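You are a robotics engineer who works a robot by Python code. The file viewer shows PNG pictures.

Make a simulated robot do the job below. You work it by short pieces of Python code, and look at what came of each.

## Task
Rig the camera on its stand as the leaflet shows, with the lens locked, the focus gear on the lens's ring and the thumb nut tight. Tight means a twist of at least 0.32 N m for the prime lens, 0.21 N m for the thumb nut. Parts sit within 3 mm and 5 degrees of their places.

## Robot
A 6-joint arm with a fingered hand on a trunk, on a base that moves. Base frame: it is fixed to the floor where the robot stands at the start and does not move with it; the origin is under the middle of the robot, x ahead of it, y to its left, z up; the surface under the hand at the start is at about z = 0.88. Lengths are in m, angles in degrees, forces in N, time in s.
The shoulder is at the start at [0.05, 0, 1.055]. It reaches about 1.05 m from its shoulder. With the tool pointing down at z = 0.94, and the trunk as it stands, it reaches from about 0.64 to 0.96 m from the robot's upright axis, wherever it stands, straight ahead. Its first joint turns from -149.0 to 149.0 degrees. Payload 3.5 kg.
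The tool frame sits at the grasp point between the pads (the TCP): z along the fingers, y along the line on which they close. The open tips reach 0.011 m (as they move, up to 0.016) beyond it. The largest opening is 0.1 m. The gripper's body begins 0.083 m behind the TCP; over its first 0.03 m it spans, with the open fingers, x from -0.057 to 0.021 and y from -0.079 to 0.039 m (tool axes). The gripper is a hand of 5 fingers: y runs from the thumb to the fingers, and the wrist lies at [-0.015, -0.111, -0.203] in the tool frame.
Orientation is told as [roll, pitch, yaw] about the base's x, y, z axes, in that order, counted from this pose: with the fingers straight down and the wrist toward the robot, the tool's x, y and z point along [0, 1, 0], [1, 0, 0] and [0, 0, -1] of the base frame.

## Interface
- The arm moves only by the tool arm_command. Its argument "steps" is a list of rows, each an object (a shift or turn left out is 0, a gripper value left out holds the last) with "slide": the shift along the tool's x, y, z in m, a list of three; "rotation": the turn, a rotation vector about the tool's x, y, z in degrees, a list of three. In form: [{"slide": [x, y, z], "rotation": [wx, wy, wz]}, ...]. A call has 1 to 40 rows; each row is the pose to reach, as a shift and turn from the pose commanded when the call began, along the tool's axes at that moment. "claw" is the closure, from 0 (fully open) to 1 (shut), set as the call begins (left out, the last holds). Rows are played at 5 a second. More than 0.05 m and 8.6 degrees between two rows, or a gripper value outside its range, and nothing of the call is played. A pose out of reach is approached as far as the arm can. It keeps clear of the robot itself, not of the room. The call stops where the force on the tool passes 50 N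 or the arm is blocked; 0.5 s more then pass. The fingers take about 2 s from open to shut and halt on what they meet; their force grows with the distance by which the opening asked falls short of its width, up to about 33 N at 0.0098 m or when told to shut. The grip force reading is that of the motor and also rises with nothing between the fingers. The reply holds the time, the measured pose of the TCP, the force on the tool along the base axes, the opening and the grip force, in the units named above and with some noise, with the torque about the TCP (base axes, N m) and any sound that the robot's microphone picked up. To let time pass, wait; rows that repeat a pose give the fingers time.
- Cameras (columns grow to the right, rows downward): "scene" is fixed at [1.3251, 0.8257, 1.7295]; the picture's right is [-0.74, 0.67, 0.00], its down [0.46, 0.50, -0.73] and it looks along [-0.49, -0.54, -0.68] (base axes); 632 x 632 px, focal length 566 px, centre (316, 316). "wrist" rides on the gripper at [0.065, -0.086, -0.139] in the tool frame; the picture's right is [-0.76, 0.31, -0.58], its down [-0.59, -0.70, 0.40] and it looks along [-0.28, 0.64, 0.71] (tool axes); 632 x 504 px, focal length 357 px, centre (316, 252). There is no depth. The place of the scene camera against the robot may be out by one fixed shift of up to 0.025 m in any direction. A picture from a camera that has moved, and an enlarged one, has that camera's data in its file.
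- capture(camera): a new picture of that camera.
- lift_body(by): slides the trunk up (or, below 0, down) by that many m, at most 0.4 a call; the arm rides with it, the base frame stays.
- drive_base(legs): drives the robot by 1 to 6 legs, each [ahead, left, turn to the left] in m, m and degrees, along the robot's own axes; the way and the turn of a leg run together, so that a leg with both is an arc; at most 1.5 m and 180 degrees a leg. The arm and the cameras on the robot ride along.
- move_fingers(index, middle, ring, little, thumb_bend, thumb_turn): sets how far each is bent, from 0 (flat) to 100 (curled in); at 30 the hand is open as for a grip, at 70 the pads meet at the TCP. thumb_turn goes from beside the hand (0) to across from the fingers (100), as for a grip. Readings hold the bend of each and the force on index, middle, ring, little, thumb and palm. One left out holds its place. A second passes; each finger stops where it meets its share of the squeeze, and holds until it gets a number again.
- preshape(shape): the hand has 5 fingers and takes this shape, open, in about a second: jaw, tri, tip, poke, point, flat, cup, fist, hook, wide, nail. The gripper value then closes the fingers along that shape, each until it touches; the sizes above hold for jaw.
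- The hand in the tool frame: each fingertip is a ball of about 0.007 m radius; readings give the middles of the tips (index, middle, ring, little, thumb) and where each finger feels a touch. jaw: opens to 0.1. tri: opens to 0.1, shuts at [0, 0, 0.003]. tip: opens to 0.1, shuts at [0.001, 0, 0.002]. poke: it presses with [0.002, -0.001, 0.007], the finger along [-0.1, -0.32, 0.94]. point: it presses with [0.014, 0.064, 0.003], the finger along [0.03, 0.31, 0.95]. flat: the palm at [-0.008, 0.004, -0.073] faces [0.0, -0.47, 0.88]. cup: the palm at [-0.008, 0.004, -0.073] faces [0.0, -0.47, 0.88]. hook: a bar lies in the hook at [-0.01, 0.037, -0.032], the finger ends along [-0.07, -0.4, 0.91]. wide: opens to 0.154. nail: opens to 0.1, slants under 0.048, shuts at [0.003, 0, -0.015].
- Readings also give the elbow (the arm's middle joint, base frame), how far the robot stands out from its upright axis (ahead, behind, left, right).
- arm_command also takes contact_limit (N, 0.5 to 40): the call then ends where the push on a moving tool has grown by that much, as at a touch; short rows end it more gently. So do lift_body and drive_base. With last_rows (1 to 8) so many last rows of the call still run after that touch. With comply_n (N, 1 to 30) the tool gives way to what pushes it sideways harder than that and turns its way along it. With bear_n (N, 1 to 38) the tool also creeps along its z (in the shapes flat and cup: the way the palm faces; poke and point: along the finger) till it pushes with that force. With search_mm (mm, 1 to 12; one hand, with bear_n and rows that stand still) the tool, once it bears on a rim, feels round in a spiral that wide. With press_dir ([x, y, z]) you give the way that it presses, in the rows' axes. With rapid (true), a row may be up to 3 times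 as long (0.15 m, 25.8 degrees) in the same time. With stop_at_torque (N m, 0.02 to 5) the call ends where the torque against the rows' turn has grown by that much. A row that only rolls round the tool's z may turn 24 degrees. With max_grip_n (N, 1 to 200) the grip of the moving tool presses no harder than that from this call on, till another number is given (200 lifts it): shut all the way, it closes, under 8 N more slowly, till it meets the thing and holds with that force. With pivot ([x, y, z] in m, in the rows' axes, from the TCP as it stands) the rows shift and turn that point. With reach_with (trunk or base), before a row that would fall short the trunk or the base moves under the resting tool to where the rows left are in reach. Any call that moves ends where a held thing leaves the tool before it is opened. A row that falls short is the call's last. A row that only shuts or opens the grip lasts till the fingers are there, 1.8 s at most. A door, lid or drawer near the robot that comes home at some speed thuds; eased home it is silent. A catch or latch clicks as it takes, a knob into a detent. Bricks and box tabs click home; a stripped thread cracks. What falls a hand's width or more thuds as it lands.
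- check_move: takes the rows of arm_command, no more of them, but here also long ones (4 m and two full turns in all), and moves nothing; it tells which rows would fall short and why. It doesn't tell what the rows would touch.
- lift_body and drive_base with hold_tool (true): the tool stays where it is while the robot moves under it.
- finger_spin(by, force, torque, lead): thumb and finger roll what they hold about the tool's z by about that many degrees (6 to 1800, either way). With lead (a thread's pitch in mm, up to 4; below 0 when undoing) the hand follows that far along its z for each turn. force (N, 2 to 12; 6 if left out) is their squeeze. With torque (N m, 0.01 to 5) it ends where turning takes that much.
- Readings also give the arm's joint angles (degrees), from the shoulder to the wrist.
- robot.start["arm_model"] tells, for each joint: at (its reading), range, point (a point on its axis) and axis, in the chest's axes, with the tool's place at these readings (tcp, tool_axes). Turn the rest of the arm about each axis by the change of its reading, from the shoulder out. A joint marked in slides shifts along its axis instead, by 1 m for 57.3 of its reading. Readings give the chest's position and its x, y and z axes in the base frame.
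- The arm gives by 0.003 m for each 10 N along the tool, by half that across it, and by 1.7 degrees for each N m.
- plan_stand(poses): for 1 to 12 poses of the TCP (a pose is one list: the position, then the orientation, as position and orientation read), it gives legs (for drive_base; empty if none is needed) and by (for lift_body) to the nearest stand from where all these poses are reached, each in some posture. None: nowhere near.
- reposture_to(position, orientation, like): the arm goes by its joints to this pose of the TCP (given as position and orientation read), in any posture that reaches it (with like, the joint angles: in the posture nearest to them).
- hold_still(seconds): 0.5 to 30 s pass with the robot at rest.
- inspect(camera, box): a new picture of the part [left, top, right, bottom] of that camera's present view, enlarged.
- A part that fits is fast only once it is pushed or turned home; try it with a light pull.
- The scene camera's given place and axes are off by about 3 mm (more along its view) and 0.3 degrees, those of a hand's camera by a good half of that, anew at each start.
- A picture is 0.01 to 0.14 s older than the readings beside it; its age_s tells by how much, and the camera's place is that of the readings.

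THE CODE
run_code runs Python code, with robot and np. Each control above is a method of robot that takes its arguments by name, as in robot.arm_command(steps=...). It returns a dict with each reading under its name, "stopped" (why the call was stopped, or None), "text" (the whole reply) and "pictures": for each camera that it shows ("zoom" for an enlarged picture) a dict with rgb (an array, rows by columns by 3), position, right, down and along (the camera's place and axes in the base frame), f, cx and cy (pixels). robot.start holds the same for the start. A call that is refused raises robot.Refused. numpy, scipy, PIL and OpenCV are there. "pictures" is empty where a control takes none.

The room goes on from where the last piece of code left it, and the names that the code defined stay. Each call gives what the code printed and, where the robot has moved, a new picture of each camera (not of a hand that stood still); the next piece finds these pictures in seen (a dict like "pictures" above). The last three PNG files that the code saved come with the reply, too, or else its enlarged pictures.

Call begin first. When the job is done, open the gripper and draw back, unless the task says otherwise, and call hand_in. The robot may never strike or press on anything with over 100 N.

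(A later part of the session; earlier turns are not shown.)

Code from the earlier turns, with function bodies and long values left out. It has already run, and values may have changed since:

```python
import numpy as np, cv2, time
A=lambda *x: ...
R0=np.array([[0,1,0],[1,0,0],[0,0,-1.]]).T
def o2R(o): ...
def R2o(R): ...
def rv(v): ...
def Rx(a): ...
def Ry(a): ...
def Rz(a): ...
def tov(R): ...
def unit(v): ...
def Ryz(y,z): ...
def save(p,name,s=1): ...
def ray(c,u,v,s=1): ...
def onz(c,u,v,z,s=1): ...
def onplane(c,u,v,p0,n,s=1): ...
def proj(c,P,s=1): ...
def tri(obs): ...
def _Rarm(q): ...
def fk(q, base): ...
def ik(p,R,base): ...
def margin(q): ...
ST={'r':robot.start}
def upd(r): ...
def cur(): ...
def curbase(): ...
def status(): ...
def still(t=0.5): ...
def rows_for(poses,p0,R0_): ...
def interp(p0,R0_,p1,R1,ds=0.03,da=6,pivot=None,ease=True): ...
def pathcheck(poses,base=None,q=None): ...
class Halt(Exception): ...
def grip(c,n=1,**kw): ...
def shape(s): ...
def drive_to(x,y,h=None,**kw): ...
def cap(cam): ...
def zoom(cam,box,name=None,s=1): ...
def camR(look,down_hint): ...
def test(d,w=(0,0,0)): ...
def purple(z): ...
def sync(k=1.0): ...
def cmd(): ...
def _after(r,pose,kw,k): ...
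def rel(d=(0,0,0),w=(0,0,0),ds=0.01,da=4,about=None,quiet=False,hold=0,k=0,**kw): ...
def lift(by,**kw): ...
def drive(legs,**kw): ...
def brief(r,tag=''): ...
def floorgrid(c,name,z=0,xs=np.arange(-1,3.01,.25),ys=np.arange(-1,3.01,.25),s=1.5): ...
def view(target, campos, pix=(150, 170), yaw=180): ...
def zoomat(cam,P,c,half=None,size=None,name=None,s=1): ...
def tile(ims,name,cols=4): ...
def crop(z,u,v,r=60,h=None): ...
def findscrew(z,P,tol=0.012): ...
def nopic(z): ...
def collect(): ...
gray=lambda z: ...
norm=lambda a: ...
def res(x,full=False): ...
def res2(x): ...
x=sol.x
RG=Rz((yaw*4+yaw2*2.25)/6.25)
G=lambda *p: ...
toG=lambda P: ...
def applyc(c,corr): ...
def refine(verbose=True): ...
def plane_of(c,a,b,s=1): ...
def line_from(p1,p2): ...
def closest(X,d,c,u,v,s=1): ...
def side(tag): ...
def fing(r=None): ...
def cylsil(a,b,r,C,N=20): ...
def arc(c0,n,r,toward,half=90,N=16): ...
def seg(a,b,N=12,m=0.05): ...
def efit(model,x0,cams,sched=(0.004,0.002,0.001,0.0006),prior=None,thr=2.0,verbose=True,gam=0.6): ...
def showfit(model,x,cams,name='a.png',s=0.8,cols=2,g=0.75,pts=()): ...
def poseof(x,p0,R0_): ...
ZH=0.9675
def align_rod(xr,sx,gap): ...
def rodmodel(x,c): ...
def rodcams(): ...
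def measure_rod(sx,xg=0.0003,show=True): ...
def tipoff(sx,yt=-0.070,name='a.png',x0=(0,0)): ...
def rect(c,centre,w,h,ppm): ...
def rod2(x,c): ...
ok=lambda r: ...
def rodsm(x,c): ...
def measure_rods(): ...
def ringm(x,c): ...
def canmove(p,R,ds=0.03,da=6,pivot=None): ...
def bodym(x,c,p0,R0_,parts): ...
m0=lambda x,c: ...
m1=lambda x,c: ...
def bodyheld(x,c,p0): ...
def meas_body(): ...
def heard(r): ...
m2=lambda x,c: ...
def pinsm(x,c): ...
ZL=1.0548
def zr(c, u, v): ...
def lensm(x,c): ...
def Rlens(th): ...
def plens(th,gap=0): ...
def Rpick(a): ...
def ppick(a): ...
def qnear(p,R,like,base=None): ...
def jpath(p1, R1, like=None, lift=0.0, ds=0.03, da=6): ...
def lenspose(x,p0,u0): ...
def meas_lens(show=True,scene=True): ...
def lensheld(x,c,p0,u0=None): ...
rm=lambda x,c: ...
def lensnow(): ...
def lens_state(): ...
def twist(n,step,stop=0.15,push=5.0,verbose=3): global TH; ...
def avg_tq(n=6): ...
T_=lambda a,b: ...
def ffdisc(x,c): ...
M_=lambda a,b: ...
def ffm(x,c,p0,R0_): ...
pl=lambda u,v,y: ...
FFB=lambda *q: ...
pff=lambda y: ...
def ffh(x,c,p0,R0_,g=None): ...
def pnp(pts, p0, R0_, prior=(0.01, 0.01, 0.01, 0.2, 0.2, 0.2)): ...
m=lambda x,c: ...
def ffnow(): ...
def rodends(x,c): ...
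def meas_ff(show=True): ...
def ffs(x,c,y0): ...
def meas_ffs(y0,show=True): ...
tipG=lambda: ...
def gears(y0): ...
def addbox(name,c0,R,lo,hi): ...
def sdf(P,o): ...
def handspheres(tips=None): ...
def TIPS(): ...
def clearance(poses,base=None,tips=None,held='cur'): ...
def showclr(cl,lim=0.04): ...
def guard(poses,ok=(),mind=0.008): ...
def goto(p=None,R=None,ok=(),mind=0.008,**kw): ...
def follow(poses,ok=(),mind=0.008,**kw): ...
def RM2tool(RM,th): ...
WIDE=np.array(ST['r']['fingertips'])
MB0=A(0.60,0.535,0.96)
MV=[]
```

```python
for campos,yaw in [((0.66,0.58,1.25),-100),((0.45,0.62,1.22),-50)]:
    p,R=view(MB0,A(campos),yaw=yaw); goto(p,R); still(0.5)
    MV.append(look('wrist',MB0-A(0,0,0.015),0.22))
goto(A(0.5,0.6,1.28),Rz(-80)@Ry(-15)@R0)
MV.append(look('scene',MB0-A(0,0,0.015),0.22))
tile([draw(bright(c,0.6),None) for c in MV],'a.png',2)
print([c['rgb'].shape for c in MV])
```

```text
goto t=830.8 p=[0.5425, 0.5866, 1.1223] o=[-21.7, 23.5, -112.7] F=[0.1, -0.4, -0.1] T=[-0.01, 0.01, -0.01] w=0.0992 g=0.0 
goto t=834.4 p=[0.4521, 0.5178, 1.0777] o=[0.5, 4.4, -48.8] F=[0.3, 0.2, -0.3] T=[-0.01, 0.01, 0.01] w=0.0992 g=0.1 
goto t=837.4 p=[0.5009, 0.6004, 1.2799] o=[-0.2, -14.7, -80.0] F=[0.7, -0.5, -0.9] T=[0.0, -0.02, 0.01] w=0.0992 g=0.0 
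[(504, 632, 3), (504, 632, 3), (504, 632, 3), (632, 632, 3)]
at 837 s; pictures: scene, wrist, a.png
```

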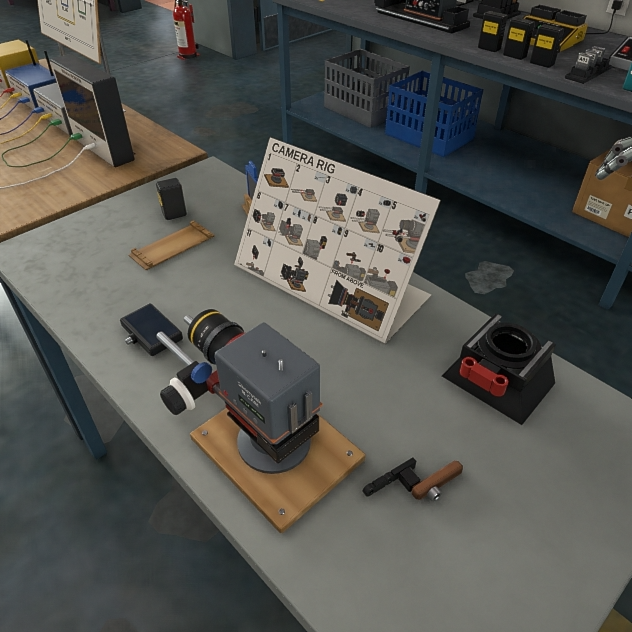

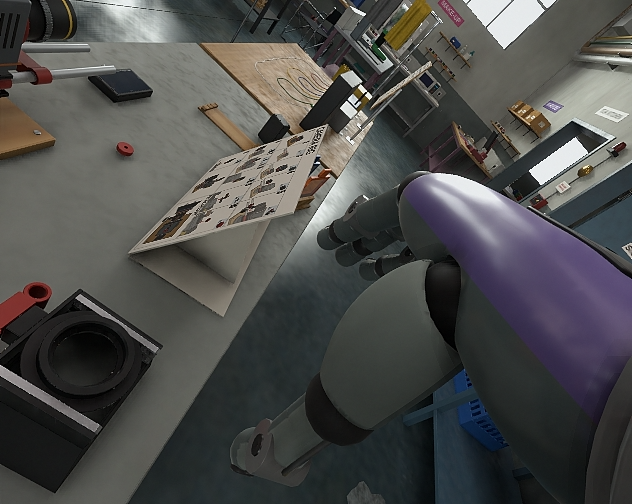

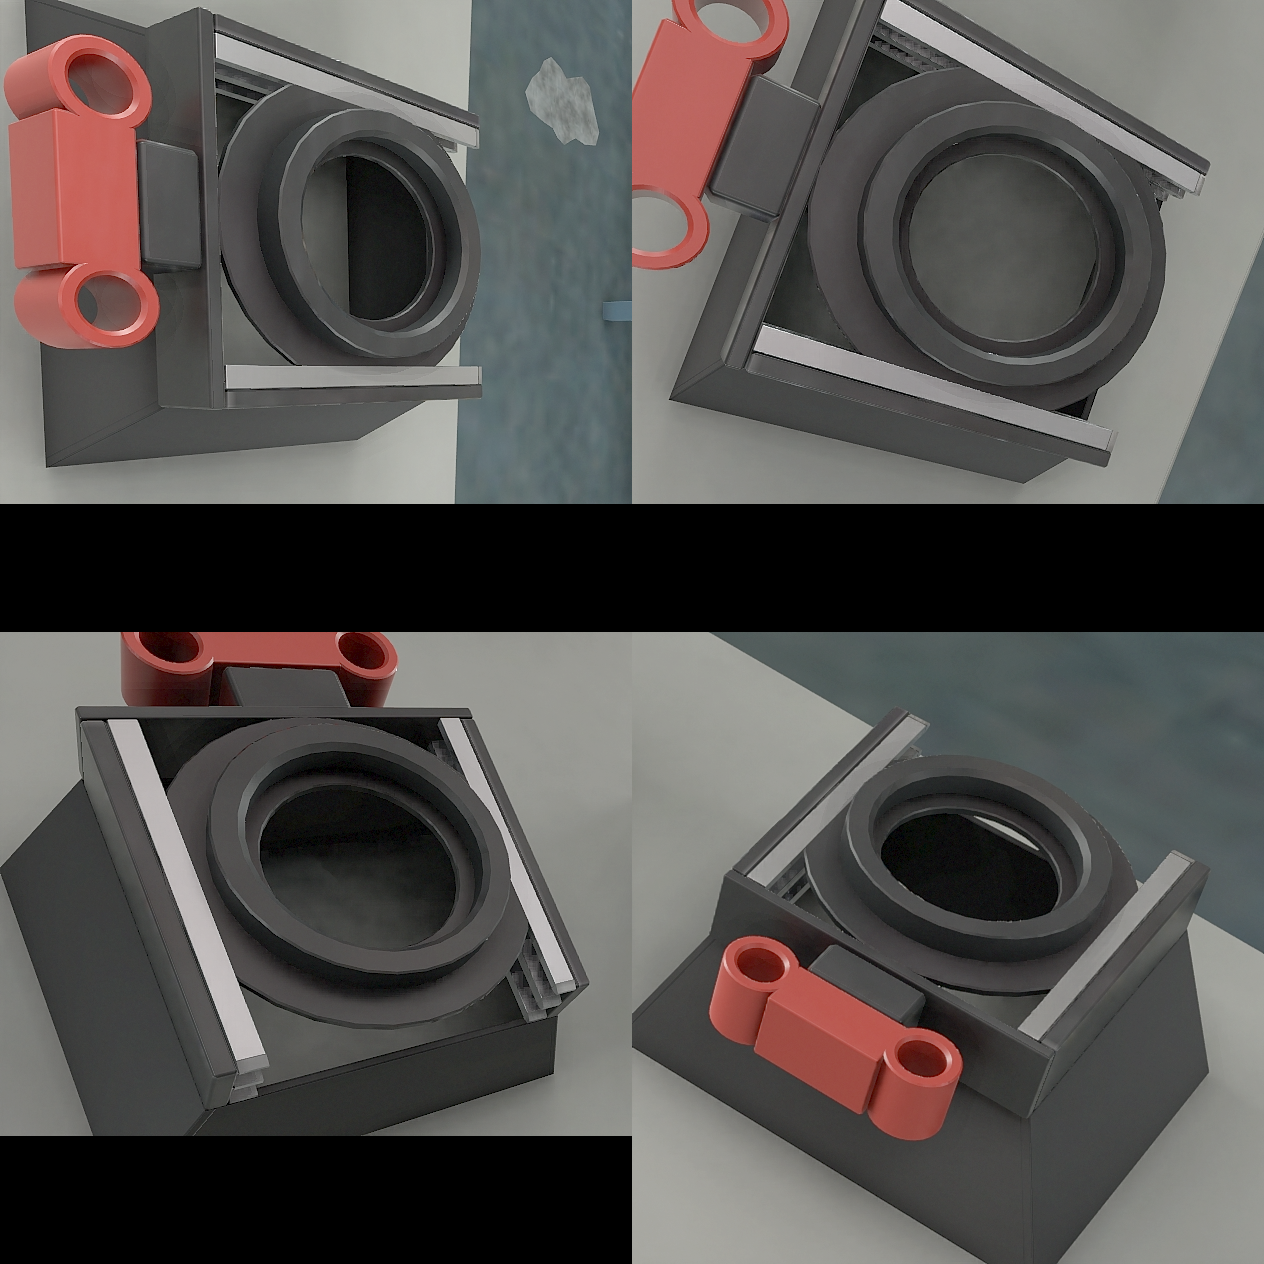

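```python
v0,v1,v2,v3=MV
P={}
P['hA']=tri([(v0,102,82),(v3,127,330),(v2,362,20)])
P['hB']=tri([(v0,109,306),(v3,290,422),(v2,166,14),(v1,33,226)])
P['ring']=tri([(v0,379,233),(v1,378,249),(v2,361,216),(v3,345,211)])
P['stripB_in_bot']=tri([(v0,226,365),(v1,131,324),(v2,135,87),(v3,387,398)])
P['stripB_out_bot']=tri([(v0,226,389),(v1,120,353),(v2,107,87),(v3,404,408)])
P['stripA_in_bot']=tri([(v0,216,58),(v1,245,21),(v2,438,86),(v3,131,256)])
P['stripA_out_bot']=tri([(v0,216,33),(v2,456,86),(v3,117,247)])
P['stripB_in_top']=tri([(v0,478,367),(v1,480,430),(v2,266,421),(v3,542,221)])
P['stripA_in_top']=tri([(v0,474,147),(v1,561,192),(v2,556,349),(v3,294,91)])
P['hoodB_bot']=tri([(v0,46,467),(v1,37,400),(v2,0,241)])
P['hoodB_top']=tri([(v0,357,440),(v1,391,483),(v3,577,440)])
P['stageB_front_bot']=tri([(v0,160,406),(v2,82,146),(v3,397,486)])
P['stageB_rear_top']=tri([(v0,481,398),(v1,475,465),(v2,216,444),(v3,577,238)])
for k,v in P.items(): print(k,v)
```

```text
hA (array([0.6768, 0.5063, 0.9726]), [0.69, 0.27, 0.86])
hB (array([0.67  , 0.5667, 0.9718]), [2.09, 0.62, 0.89, 1.99])
ring (array([0.5913, 0.5299, 0.9849]), [1.79, 0.86, 1.0, 2.43])
stripB_in_bot (array([0.64  , 0.5813, 0.975 ]), [0.89, 0.75, 1.3, 1.19])
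stripB_out_bot (array([0.6395, 0.5886, 0.9751]), [1.12, 0.87, 1.68, 0.77])
stripA_in_bot (array([0.6488, 0.4873, 0.9746]), [0.98, 0.49, 1.25, 1.02])
stripA_out_bot (array([0.6493, 0.4805, 0.975 ]), [0.58, 1.27, 1.4])
stripB_in_top (array([0.5316, 0.5714, 0.9755]), [1.11, 0.77, 1.88, 1.46])
stripA_in_top (array([0.5408, 0.4775, 0.9764]), [1.74, 0.46, 1.73, 0.31])
hoodB_bot (array([0.6471, 0.6196, 0.8764]), [1.1, 0.2, 1.3])
hoodB_top (array([0.5151, 0.6082, 0.8762]), [0.92, 0.7, 0.27])
stageB_front_bot (array([0.6419, 0.5951, 0.9428]), [1.02, 1.7, 0.79])
stageB_rear_top (array([0.5278, 0.5841, 0.9741]), [1.78, 1.19, 1.69, 1.17])
at 837 s; pictures: none, as the robot has not moved
```

```python
MBn=['xin','xout','zb','zt','yr','rro','rri','zc','yc','rt','rh','xh','hw','hh','yh','xw','ys']
MBp=dict(xin=0.047,xout=0.054,zb=-0.054,zt=0.054,yr=0.010,rro=0.0435,rri=0.038,zc=-0.084,yc=-0.003,rt=0.0125,rh=0.0095,xh=0.030,hw=0.085,hh=0.066,yh=-0.098,xw=0.0605,ys=-0.032)
def mb_lines(p,R,m,c,parts='srch'):
    W=lambda L:p+np.array(L)@R.T
    C=(c['position']-p)@R; L=[]
    if 's' in parts:
        for s in(1,-1):
            L.append(W(seg((s*m['xout'],0,m['zb']),(s*m['xout'],0,m['zt']),14)))
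            L.append(W(seg((s*m['xin'],0,m['zb']),(s*m['xin'],0,-0.025),5))); L.append(W(seg((s*m['xin'],0,0.025),(s*m['xin'],0,m['zt']),5)))
            L.append(W(seg((s*m['xin'],0,m['zb']),(s*m['xout'],0,m['zb']),4,0.2)))
    if 'r' in parts:
        L.append(W(circle((0,m['yr'],0),(0,1,0),m['rro'],36)))
    if 'c' in parts:
        for s in(1,-1):
            c0=A(s*m['xh'],m['yc'],m['zc'])
            L.append(W(circle(c0-A(0,0.001,0),(0,1,0),m['rh'],20)))
            for l in cylsil(c0-A(0,0.004,0),c0-A(0,0.018,0),m['rt'],C,5):
                if (l[0,0]-c0[0])*s>-0.004: L.append(W(l))
            t=C-c0; 
            L.append(W(arc(c0-A(0,0.0005,0),(0,1,0),m['rt'],(s,0,0),100,14)))
    if 'h' in parts:
        hw,hh,yh=m['hw'],m['hh'],m['yh']
        if C[0]>0.1: L.append(W(seg((hw,yh,-hh),(hw,yh,hh),14)))
        if C[0]<-0.1: L.append(W(seg((-hw,yh,-hh),(-hw,yh,hh),14)))
        if C[2]<-0.1: L.append(W(seg((-hw,yh,-hh),(-0.06,yh,-hh),5))); L.append(W(seg((0.06,yh,-hh),(hw,yh,-hh),5)))
        if C[2]>0.1: L.append(W(seg((-hw,yh,hh),(hw,yh,hh),14)))
    return L
pM0=A(0.5903,0.5294,0.975); RM0=Rz(5.3)@np.array([[0,-1,0],[0,0,1],[-1,0,0.]]).T
MBp['rh']=0.0083
def mod1(x,c):
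    p,R=poseof(x,pM0,RM0); return mb_lines(p,R,MBp,c)
showfit(mod1,np.zeros(6),MV,'a.png',s=1,g=0.6)
```

```text
at 837 s; pictures: a.png
```

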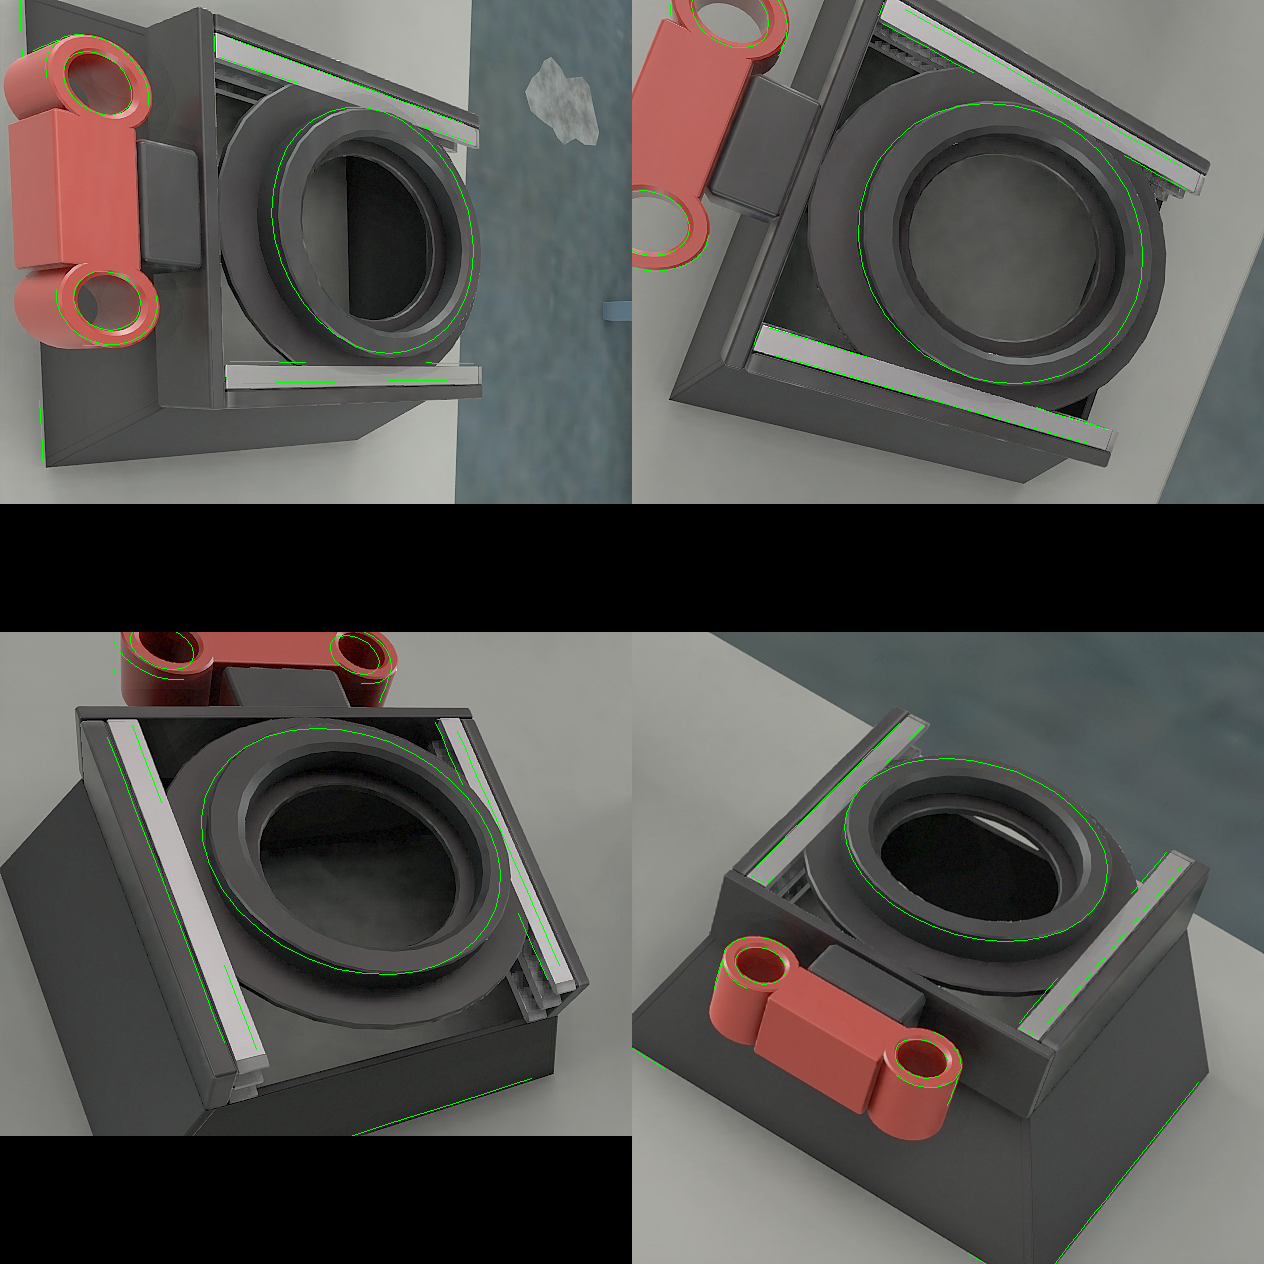

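```python
for i,c in enumerate(MV): c['id']=i
free=['xin','xout','zb','yr','rro','zc','yc','rt','rh','xh','hw','hh','yh']
def modA(x,c):
    p,R=poseof(x,pM0,RM0); i=c['id']
    if i<3: p=p+x[6+3*i:9+3*i]
    m=dict(MBp)
    if len(x)>15:
        for k,d in zip(free,x[15:]): m[k]+=d
    return mb_lines(p,R,m,c)
x0=np.zeros(15); x0[6:9]=(-0.001,0.0012,0); x0[9:12]=(-0.0008,0,0); x0[12:15]=(0.001,-0.001,0)
pr=[0.002]*3+[0.003,0.003,0.02]+[0.0015]*9
x=efit(modA,x0,MV,sched=(0.002,0.0015,0.001),prior=pr)
x=efit(modA,np.r_[x,np.zeros(len(free))],MV,sched=(0.0015,0.001,0.0007,0.0005),prior=pr+[0.002]*len(free))
print((x[:3]*1000).round(2),np.degrees(x[3:6]).round(2),(x[6:15]*1000).round(1))
print({k:round((MBp[k]+d)*1000,2) for k,d in zip(free,x[15:])})
showfit(modA,x,MV,'a.png',s=1,g=0.6); xM=x
```

```text
Traceback (most recent call last):
  File "code134", line 12, in <module>
    x=efit(modA,x0,MV,sched=(0.002,0.0015,0.001),prior=pr)
ValueError: operands could not be broadcast together with shapes (178,2) (183,2)
at 837 s; pictures: none, as the robot has not moved
```

```python
def mb_lines(p,R,m,c,parts='srch'):
    W=lambda L:p+np.array(L)@R.T
    C=(c['position']-p)@R; L=[]
    if 's' in parts:
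        for s in(1,-1):
            L.append(W(seg((s*m['xout'],0,m['zb']),(s*m['xout'],0,m['zt']),14)))
            L.append(W(seg((s*m['xin'],0,m['zb']),(s*m['xin'],0,-0.025),5))); L.append(W(seg((s*m['xin'],0,0.025),(s*m['xin'],0,m['zt']),5)))
            L.append(W(seg((s*m['xin'],0,m['zb']),(s*m['xout'],0,m['zb']),4,0.2)))
    if 'r' in parts:
        L.append(W(circle((0,m['yr'],0),(0,1,0),m['rro'],36)))
    if 'c' in parts:
        for s in(1,-1):
            c0=A(s*m['xh'],m['yc'],m['zc'])
            L.append(W(circle(c0-A(0,0.001,0),(0,1,0),m['rh'],20)))
            L.append(W(max(cylsil(c0-A(0,0.004,0),c0-A(0,0.018,0),m['rt'],C,5),key=lambda l:l[0,0]*s)))
            L.append(W(arc(c0-A(0,0.0005,0),(0,1,0),m['rt'],(s,0,0),100,14)))
    if 'h' in parts:
        hw,hh,yh=m['hw'],m['hh'],m['yh']
        if C[0]>0.09: L.append(W(seg((hw,yh,-hh),(hw,yh,hh),14)))
        if C[0]<-0.09: L.append(W(seg((-hw,yh,-hh),(-hw,yh,hh),14)))
        if C[2]<-0.11: L.append(W(seg((-hw,yh,-hh),(-0.06,yh,-hh),5))); L.append(W(seg((0.06,yh,-hh),(hw,yh,-hh),5)))
        if C[2]>0.11: L.append(W(seg((-hw,yh,hh),(hw,yh,hh),14)))
    return L
x=efit(modA,x0,MV,sched=(0.002,0.0015,0.001),prior=pr)
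x=efit(modA,np.r_[x,np.zeros(len(free))],MV,sched=(0.0015,0.001,0.0007,0.0005),prior=pr+[0.002]*len(free))
print((x[:3]*1000).round(2),np.degrees(x[3:6]).round(2),(x[6:15]*1000).round(1))
print({k:round((MBp[k]+d)*1000,2) for k,d in zip(free,x[15:])})
showfit(modA,x,MV,'a.png',s=1,g=0.6); xM=x
```

```text
efit: 653/754 pts, inliers 363, median 0.26 mm
efit: 668/754 pts, inliers 640, median 0.04 mm
[2.07 1.32 2.07] [-0.06  0.07 -0.12] [-2.  -0.3 -0.5 -2.8 -1.7  0.  -3.1 -2.7 -0.5]
{'xin': np.float64(47.02), 'xout': np.float64(54.39), 'zb': np.float64(-54.68), 'yr': np.float64(12.13), 'rro': np.float64(43.77), 'zc': np.float64(-84.76), 'yc': np.float64(-1.38), 'rt': np.float64(12.43), 'rh': np.float64(7.81), 'xh': np.float64(29.95), 'hw': np.float64(84.9), 'hh': np.float64(66.07), 'yh': np.float64(-96.84)}
at 837 s; pictures: a.png
```

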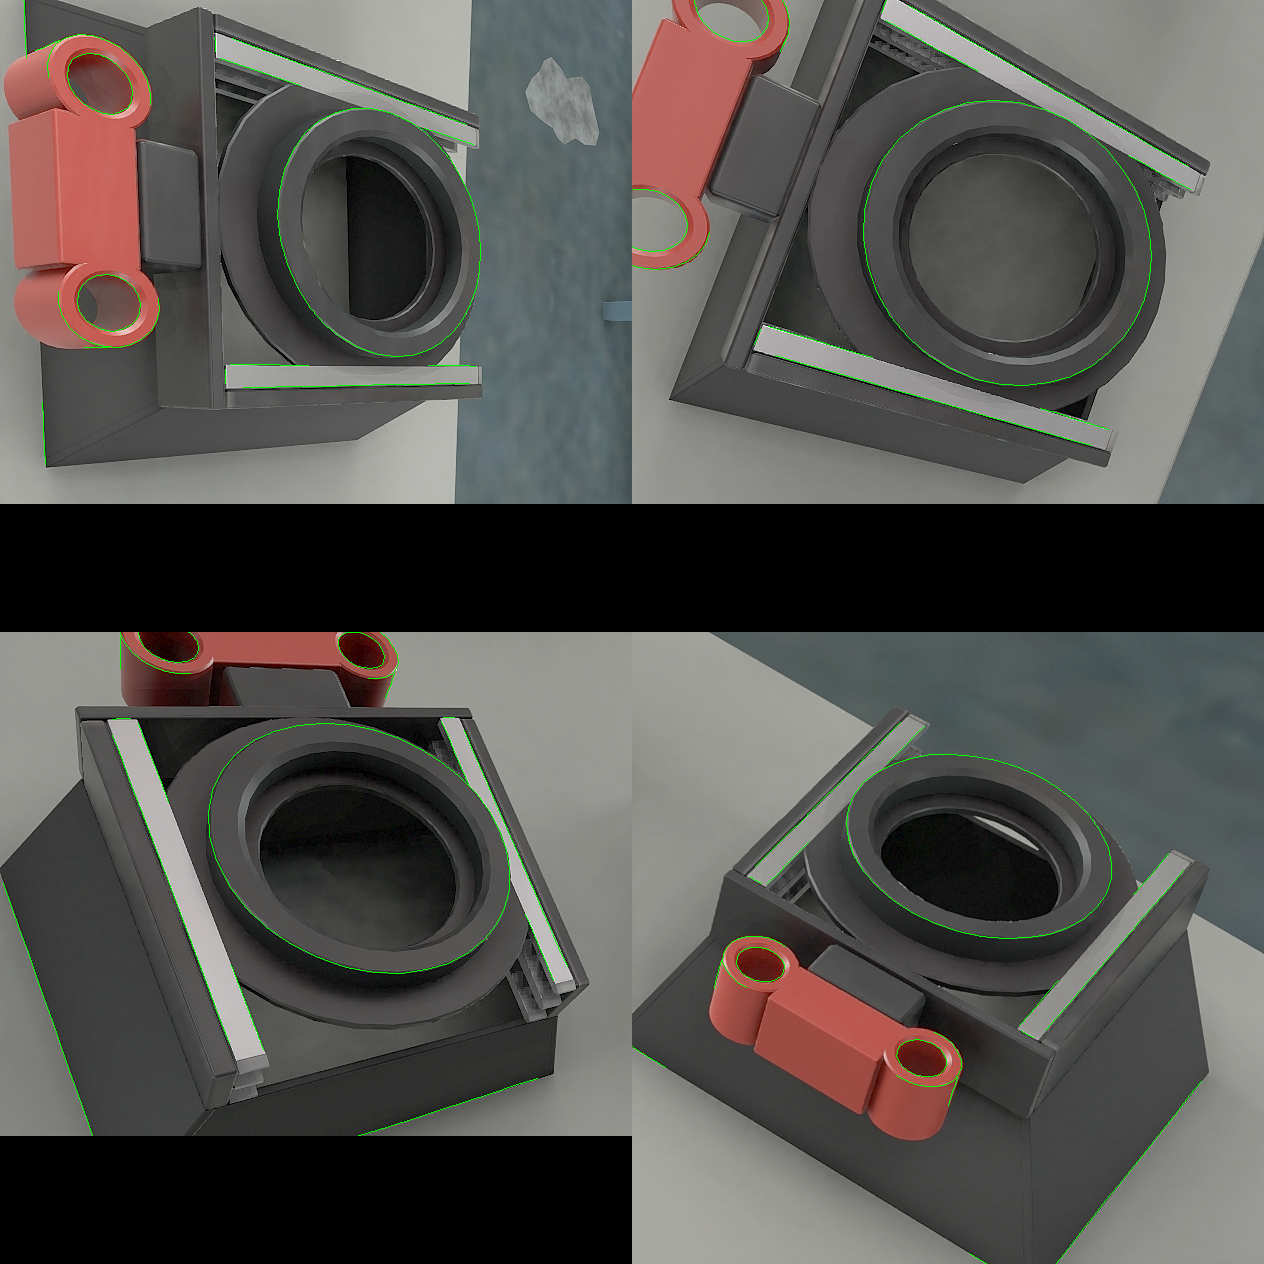

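```python
for k,d in zip(free,xM[15:]): MBp[k]+=d
MBp.update(zc=-0.085,xh=0.030,hw=0.085,hh=0.066)
pMs,RMs=poseof(xM,pM0,RM0); print(pMs,RMs)
goto(A(0.664,0.58,1.32),Rz(-90)@Ry(-20)@R0)
drive_to(0.0,1.29)
drive([[0,0,90]])
drive_to(0.0,0.58,0)
drive_to(0.15,0.58)
```

```text
[0.5924 0.5307 0.9771] [[ 0.0904  0.0013 -0.9959]
 [-0.9959  0.001  -0.0904]
 [ 0.0009  1.      0.0014]]
goto t=839.5 p=[0.6643, 0.5801, 1.321] o=[-0.1, -20.0, -90.0] F=[-0.7, -0.1, 0.6] T=[0.0, -0.04, -0.01] w=0.0992 g=0.1 
drive t=843.0 p=[-0.0016, 0.5729, 1.3205] o=[-0.1, -20.1, -89.6] F=[0.1, 0.0, 0.1] T=[-0.01, -0.02, 0.02] w=0.0992 g=0.1 
  base [ -0.0037   1.2891 -89.8      1.21  ]
drive t=847.2 p=[0.7098, 1.2946, 1.3205] o=[-0.2, -20.0, 0.6] F=[0.6, 0.1, -0.3] T=[0.0, -0.01, 0.0] w=0.0992 g=0.0 
  base [-0.0074  1.2876  0.2     1.2085]
drive t=850.9 p=[0.7199, 0.5913, 1.3195] o=[-0.1, -20.0, 0.5] F=[0.0, -0.2, -0.8] T=[0.02, -0.02, 0.03] w=0.0992 g=0.0 
  base [0.0091 0.5879 0.2    1.2092]
drive t=852.6 p=[0.861, 0.5876, 1.32] o=[-0.2, -20.0, 0.6] F=[0.8, -0.7, 0.2] T=[0.01, -0.02, -0.03] w=0.0992 g=0.0 
  base [0.1474 0.582  0.2    1.211 ]
at 853 s; pictures: scene, wrist
```

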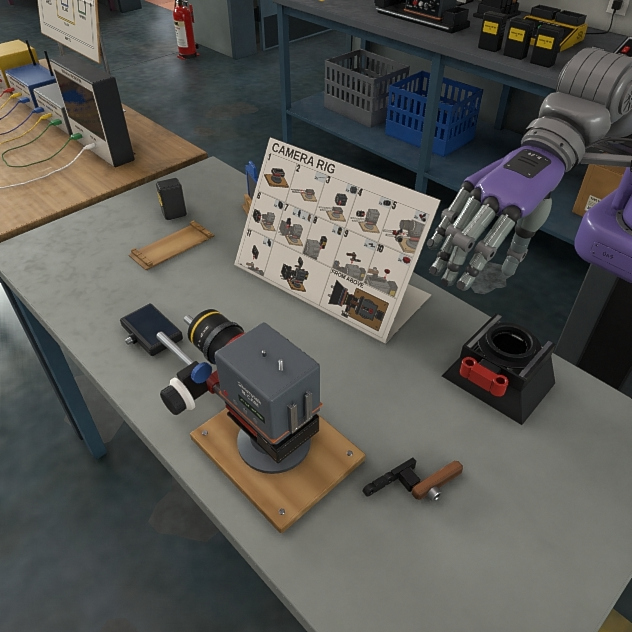

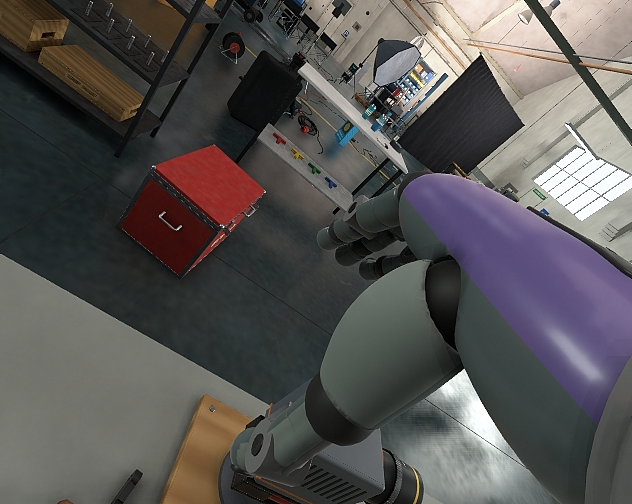

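```python
src='''
_c=cap('wrist'); _p,_R=cur()
RCT=_R.T@np.array([_c[k] for k in('right','down','along')]).T; PCT=_R.T@(_c['position']-_p); FW=_c['f']
def viewposes(target,campos,pix=(150,190),step=10):
    d=unit(A(target)-A(campos)); t=unit(RCT@A((pix[0]-316)/FW,(pix[1]-252)/FW,1))
    ax=np.cross(t,d); Rb=rv(np.degrees(np.arctan2(np.linalg.norm(ax),t@d))*unit(ax))
    for ph in np.arange(0,360,step):
        R=rv(ph*d)@Rb; yield A(campos)-R@PCT,R
def bestview(target,campos,pix=(150,190),base=None,minclr=0.025,show=3):
    base=curbase() if base is None else A(base); out=[]; q0=A(ST['r']['joint angles'])
    for p,R in viewposes(target,campos,pix):
        q=min(ik(p,R,base),key=lambda x:np.abs(x-q0)[4:].sum()); m=margin(q)
        if m<3: continue
        cl=clearance([(p,R)],base); cm=min(v[0] for v in cl.values())
        if cm<minclr: continue
        out.append((np.linalg.norm(tov(cmd()[1].T@R))-600*min(cm,0.06)-2*min(m,15),p,R,q,m,cl))
    out.sort(key=lambda o:o[0])
    for o in out[:show]: print(' ',o[1].round(3),R2o(o[2]).round(0),o[3].round(0),round(o[4],1),showclr(o[5],0.06))
    if not out: print('  no view')
    return [(o[1],o[2]) for o in out]
def goview(target,campos,pix=(150,190),via=None,**kw):
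    for p,R in bestview(target,campos,pix,show=0,**kw)[:8]:
        try: goto(p,R,mind=0.015); still(0.5); return True
        except Halt as e:
            err=str(e)[:150]
            if not err.startswith(('clearance','check_move','path out')): raise
    raise Halt('no view '+(err if 'err' in dir() else ''))
'''
open('lib10.py','w').write(src); exec(src)
for cp in [(0.74,0.38,1.08),(0.76,0.36,1.12),(0.72,0.42,1.06),(0.78,0.25,1.15)]:
    print(cp); bestview(G(-0.03,-0.08,1.0),cp)
```

```text
(0.74, 0.38, 1.08)
  [0.854 0.247 1.07 ] [-38. -34.   2.] [ 26.  83.   0.   3. -28.  -4.  -3.] 10.0 {'leaflet': (37, 'arm'), 'body': (52, 'finger0')}
  [0.848 0.244 1.056] [-27. -37.  -7.] [ 27.  82.   0.   2. -30.  -5.   9.] 9.8 {'leaflet': (28, 'arm')}
  [0.861 0.253 1.083] [-48. -29.  10.] [ 25.  84.   0.   3. -25.  -4. -16.] 10.2 {'body': (41, 'finger0'), 'leaflet': (47, 'arm'), 'lens': (55, 'finger0')}
(0.76, 0.36, 1.12)
  [0.87  0.232 1.071] [-25. -27.  -5.] [ 28.  88.   0.   5.   3. -20. -28.] 18.4 {'leaflet': (37, 'arm'), 'lens': (43, 'finger0'), 'body': (49, 'finger0')}
  [0.862 0.231 1.058] [-16. -28. -14.] [ 29.  87.   0.   4.   2. -20. -17.] 17.5 {'leaflet': (28, 'arm'), 'lens': (53, 'finger0')}
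  [0.878 0.235 1.084] [-35. -24.   4.] [ 27.  89.   0.   5.   4. -20. -38.] 19.1 {'body': (36, 'finger0'), 'lens': (36, 'finger0'), 'leaflet': (46, 'arm')}
(0.72, 0.42, 1.06)
  [0.864 0.337 1.117] [-88.   2.  28.] [  14.   82.    0.    1. -114.  -12.   25.] 3.1 {'body': (32, 'finger0'), 'matte': (45, 'cam')}
(0.78, 0.25, 1.15)
  [0.914 0.351 1.098] [-84.  62.  97.] [ 28.  90.   0.   6.  48. -58. 151.] 21.3 {'body': (29, 'finger1'), 'leaflet': (43, 'arm'), 'stand': (47, 'finger0')}
  [0.904 0.357 1.087] [-84.  70. 103.] [ 28.  89.   0.   6.  47. -58. 141.] 23.3 {'leaflet': (38, 'arm'), 'body': (41, 'finger1'), 'stand': (48, 'finger0')}
  [0.885 0.361 1.063] [-57.  85. 142.] [ 29.  87.   0.   5.  44. -59. 120.] 21.1 {'leaflet': (26, 'arm'), 'body': (54, 'finger4')}
at 853 s; pictures: none, as the robot has not moved
```

```python
vs=bestview(G(-0.03,-0.08,1.0),(0.76,0.37,1.12))
p,R=vs[0]
goto(A(0.85,0.36,1.22),R,mind=0.02); goto(p,R,mind=0.02); still(0.5)
co=refine()
S1=[applyc(look('wrist',G(-0.03,-0.10,1.01),0.17),co),applyc(look('wrist',G(-0.05,0.0,0.99),0.15),co)]
save(bright(S1[0],0.7),'a.png',1.6); save(bright(S1[1],0.7),'b.png',1.6)
```

```text
[0.863 0.237 1.07 ] [-24. -27.  -9.] [ 27.  88.   0.   4.  -7. -20. -16.] 16.5 {'leaflet': (42, 'arm'), 'lens': (50, 'finger0'), 'body': (52, 'finger0')}
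  [0.856 0.237 1.056] [-14. -29. -18.] [ 28.  87.   0.   4.  -7. -20.  -5.] 15.5 {'leaflet': (35, 'arm'), 'lens': (60, 'finger0')}
  [0.871 0.239 1.083] [-33. -25.  -0.] [ 26.  89.   0.   4.  -6. -19. -26.] 17.3 {'body': (39, 'finger0'), 'lens': (42, 'finger0'), 'leaflet': (51, 'arm')}
goto t=855.2 p=[0.85, 0.3596, 1.219] o=[-23.4, -27.2, -8.8] F=[0.5, -0.1, -0.3] T=[-0.02, -0.01, 0.0] w=0.0992 g=0.1 
goto t=857.8 p=[0.8642, 0.237, 1.0689] o=[-23.7, -27.6, -9.2] F=[-0.5, 1.0, 0.6] T=[0.02, -0.02, 0.0] w=0.0992 g=0.0 
refine n 1 [-0.46  1.08 -0.87] [0.07 0.06 0.04] res 0.5
at 858 s; pictures: scene, wrist, a.png, b.png
```

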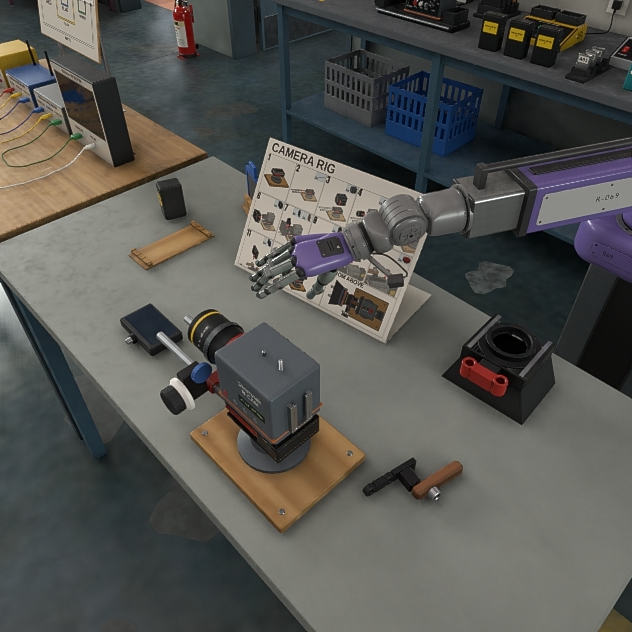

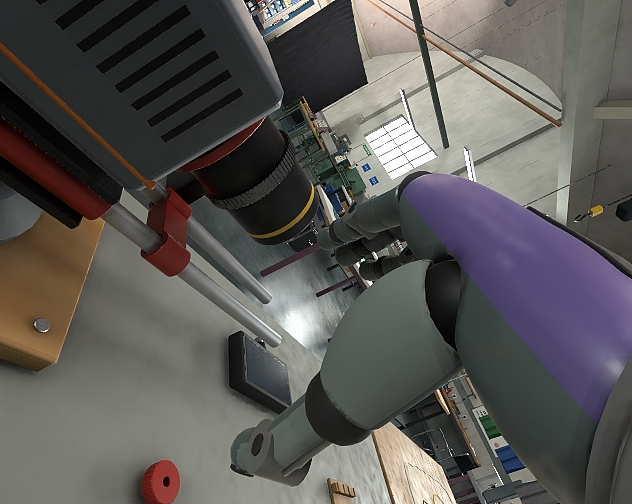

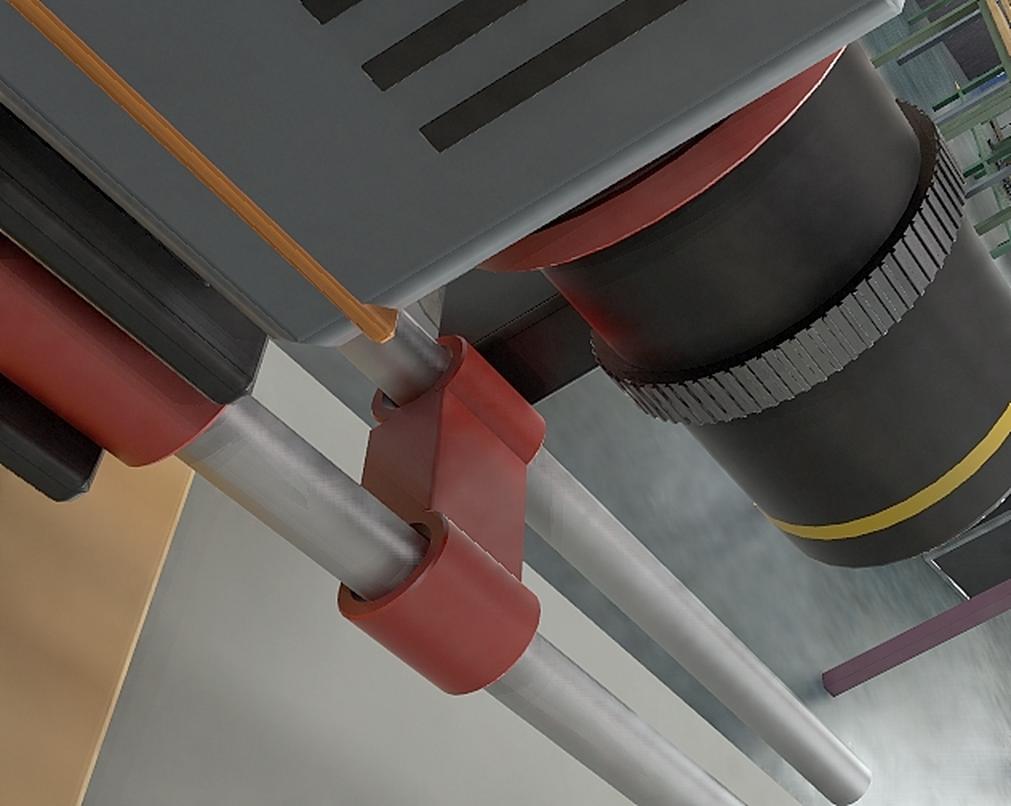

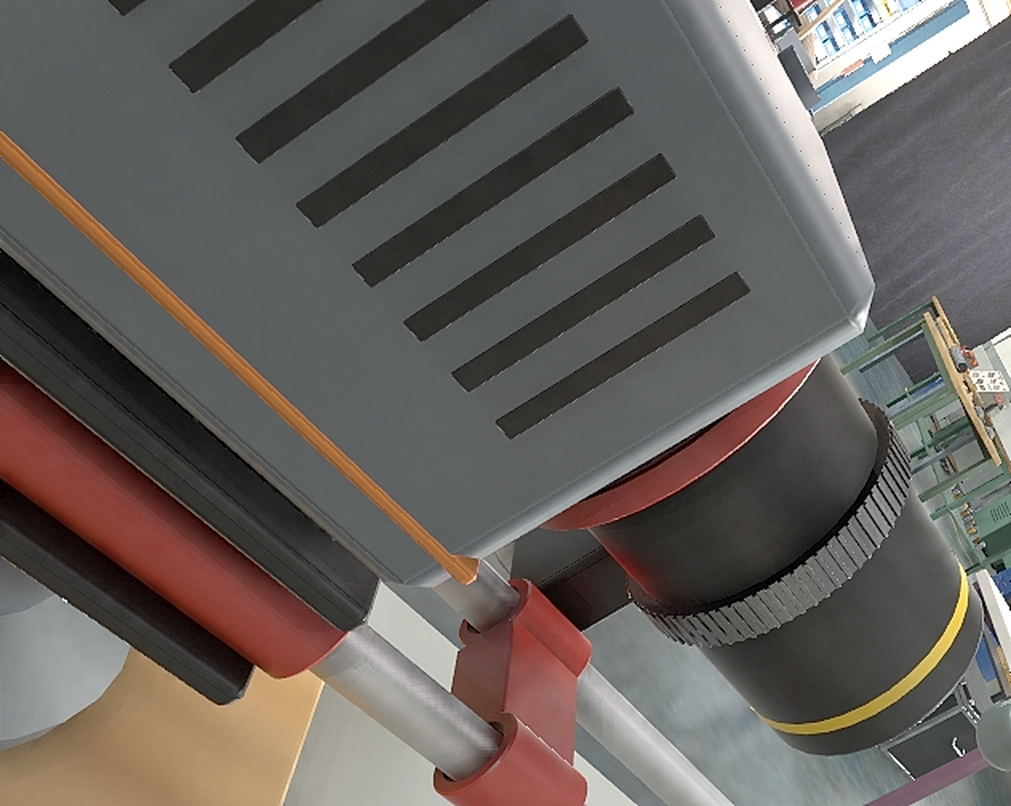

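```python
S1.append(applyc(look('wrist',G(0,-0.2,0.99),0.20),co))
S2=[look('scene',G(0.0,-0.14,1.02),0.16),look('scene',G(0.02,-0.22,0.98),0.16)]
def rodpt(x,s,y):
    k=0 if s>0 else 4; t=(y+0.07)/-0.22
    return G(s*0.03+x[k]*(1-t)+x[k+2]*t,y,ZH+x[k+1]*(1-t)+x[k+3]*t)
def lenspt(x,y): return G(x[8],y,ZL+x[9])
def modR(x,c):
    L=[]; C=c['position']
    if c['cam']=='wrist':
        L+=cylsil(rodpt(x,-1,-0.068),rodpt(x,-1,-0.105),0.0075,C,10)
        L+=cylsil(rodpt(x,-1,-0.15),rodpt(x,-1,-0.28),0.0075,C,25)
        L+=cylsil(rodpt(x,1,-0.165),rodpt(x,1,-0.28),0.0075,C,25)
        L+=cylsil(lenspt(x,-0.135),lenspt(x,-0.166),0.034+x[10],C,10)
        L+=cylsil(lenspt(x,-0.092),lenspt(x,-0.105),0.034+x[10],C,5)
    else:
        L+=cylsil(rodpt(x,1,-0.19),rodpt(x,1,-0.28),0.0075,C,25)
        L+=cylsil(rodpt(x,-1,-0.275),rodpt(x,-1,-0.286),0.0075,C,6)
        L+=cylsil(lenspt(x,-0.125),lenspt(x,-0.166),0.034+x[10],C,10)
    return L
cams=[S1[0],S1[2]]+S2
x=efit(modR,np.zeros(11),cams,sched=(0.004,0.002,0.001,0.0006),prior=[0.001,0.003,0.003,0.004]*2+[0.002,0.004,0.001])
print((x*1000).round(2))
showfit(modR,x,cams,'a.png',s=1,g=0.7)
```

```text
efit: 361/464 pts, inliers 321, median 0.03 mm
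[-0.13  1.   -0.67 -1.61  0.11  1.39 -0.64  2.04  0.59 -1.18 -0.14]
at 858 s; pictures: a.png
```

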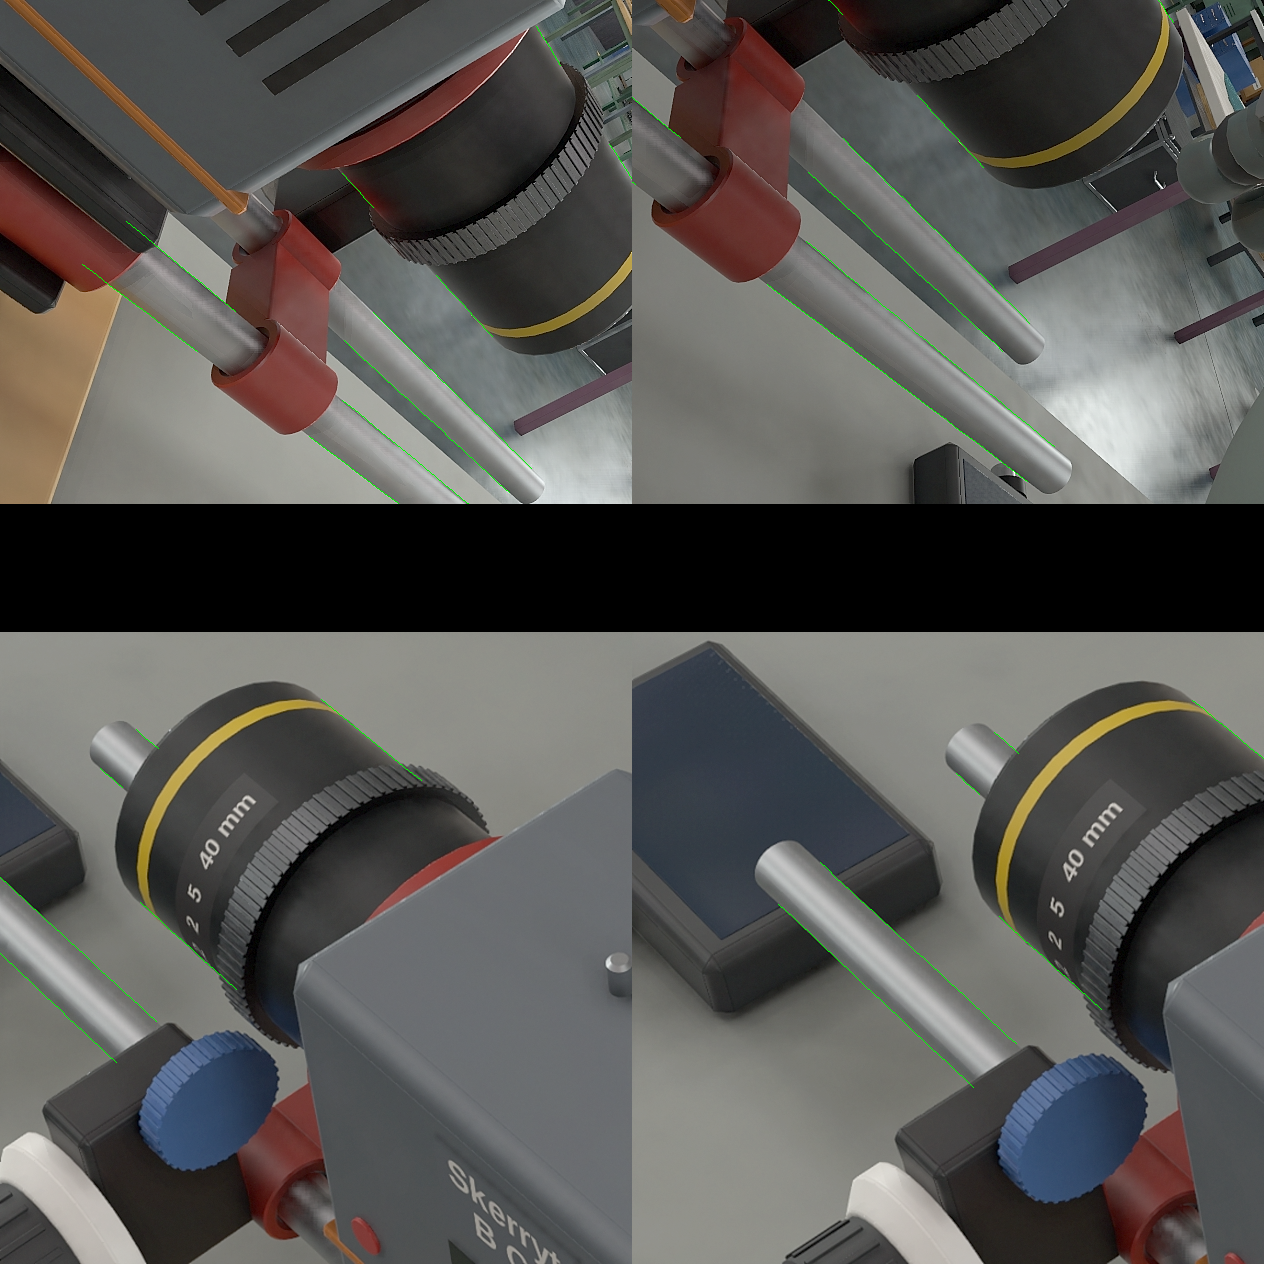

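```python
xR=x.copy(); ZH2=0.9686; ZL2=1.0536
th=40; PIN=A(0,-0.0125,0.022)
Rr=RM2tool(RG,th)
for b in [(0.15,0.58,0,1.21),(0.15,0.52,0,1.21)]:
    for y in(-0.31,-0.24,-0.17):
        pr=G(0,y,ZL2)+RG@PIN; q=max(ik(pr,Rr,A(b)),key=margin); print('place',b,y,q.round(0),round(margin(q),1),showclr(clearance([(pr,Rr)],A(b),WIDE),0.06))
Rp=RM2tool(RMs,th); pp=pMs+RMs@PIN
for b in [(-0.17,0.65,0,1.21),(-0.17,0.75,0,1.21),(-0.12,0.85,0,1.21)]:
    q=max(ik(pp,Rp,A(b)),key=margin); print('pick',b,q.round(0),round(margin(q),1),showclr(clearance([(pp,Rp)],A(b),WIDE),0.06))
goto(A(0.85,0.36,1.22),mind=0.02); goto(A(0.88,0.50,1.26),Rz(-45)@Ry(-20)@R0)
drive_to(-0.17,0.75)
```

```text
place (0.15, 0.58, 0, 1.21) -0.31 [ 29.  91.   0.  18. -22. -34. -37.] 2.6 {'leaflet': (31, 'arm'), 'lens': (34, 'cam')}
place (0.15, 0.58, 0, 1.21) -0.24 [ 25.  91.   0.  16. -28. -36. -30.] 10.4 {'body': (16, 'cam'), 'lens': (18, 'palm'), 'leaflet': (59, 'arm')}
place (0.15, 0.58, 0, 1.21) -0.17 [ 20.  91.   0.  15. -34. -39. -23.] 16.9 {'lens': (8, 'finger0'), 'body': (13, 'cam'), 'ff': (38, 'finger0')}
place (0.15, 0.52, 0, 1.21) -0.31 [ 25.  91.   0.  17. -27. -36. -31.] 9.0 {'leaflet': (13, 'arm'), 'lens': (34, 'cam')}
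place (0.15, 0.52, 0, 1.21) -0.24 [ 21.  91.   0.  15. -33. -38. -24.] 15.7 {'body': (16, 'cam'), 'lens': (18, 'palm'), 'leaflet': (37, 'arm')}
place (0.15, 0.52, 0, 1.21) -0.17 [ 16.  91.   0.  14. -38. -41. -17.] 21.1 {'lens': (8, 'finger0'), 'body': (13, 'cam'), 'ff': (38, 'finger0')}
pick (-0.17, 0.65, 0, 1.21) [  2.  80.   0.   4. -47. -46. 119.] 15.8 {'matte': (-27, 'finger1')}
pick (-0.17, 0.75, 0, 1.21) [ 13.  80.   0.   5. -41. -40. 108.] 18.9 {'matte': (-27, 'finger1')}
pick (-0.12, 0.85, 0, 1.21) [ 25.  80.   0.   4. -30. -33.  93.] 15.4 {'matte': (-27, 'finger1')}
goto t=861.2 p=[0.8506, 0.3596, 1.2197] o=[-23.7, -27.6, -9.2] F=[0.1, 0.8, -0.2] T=[0.02, 0.0, 0.01] w=0.0992 g=0.0 
goto t=863.3 p=[0.8804, 0.5001, 1.2606] o=[-0.1, -20.3, -44.8] F=[-0.2, 0.1, 0.1] T=[0.0, -0.01, 0.02] w=0.0992 g=0.0 
drive t=865.7 p=[0.5633, 0.6662, 1.2595] o=[-0.1, -20.3, -44.8] F=[0.4, 0.6, -0.6] T=[0.01, 0.01, -0.03] w=0.0992 g=0.1 
  base [-0.1734  0.7492  0.5     1.2105]
at 866 s; pictures: scene, wrist
```

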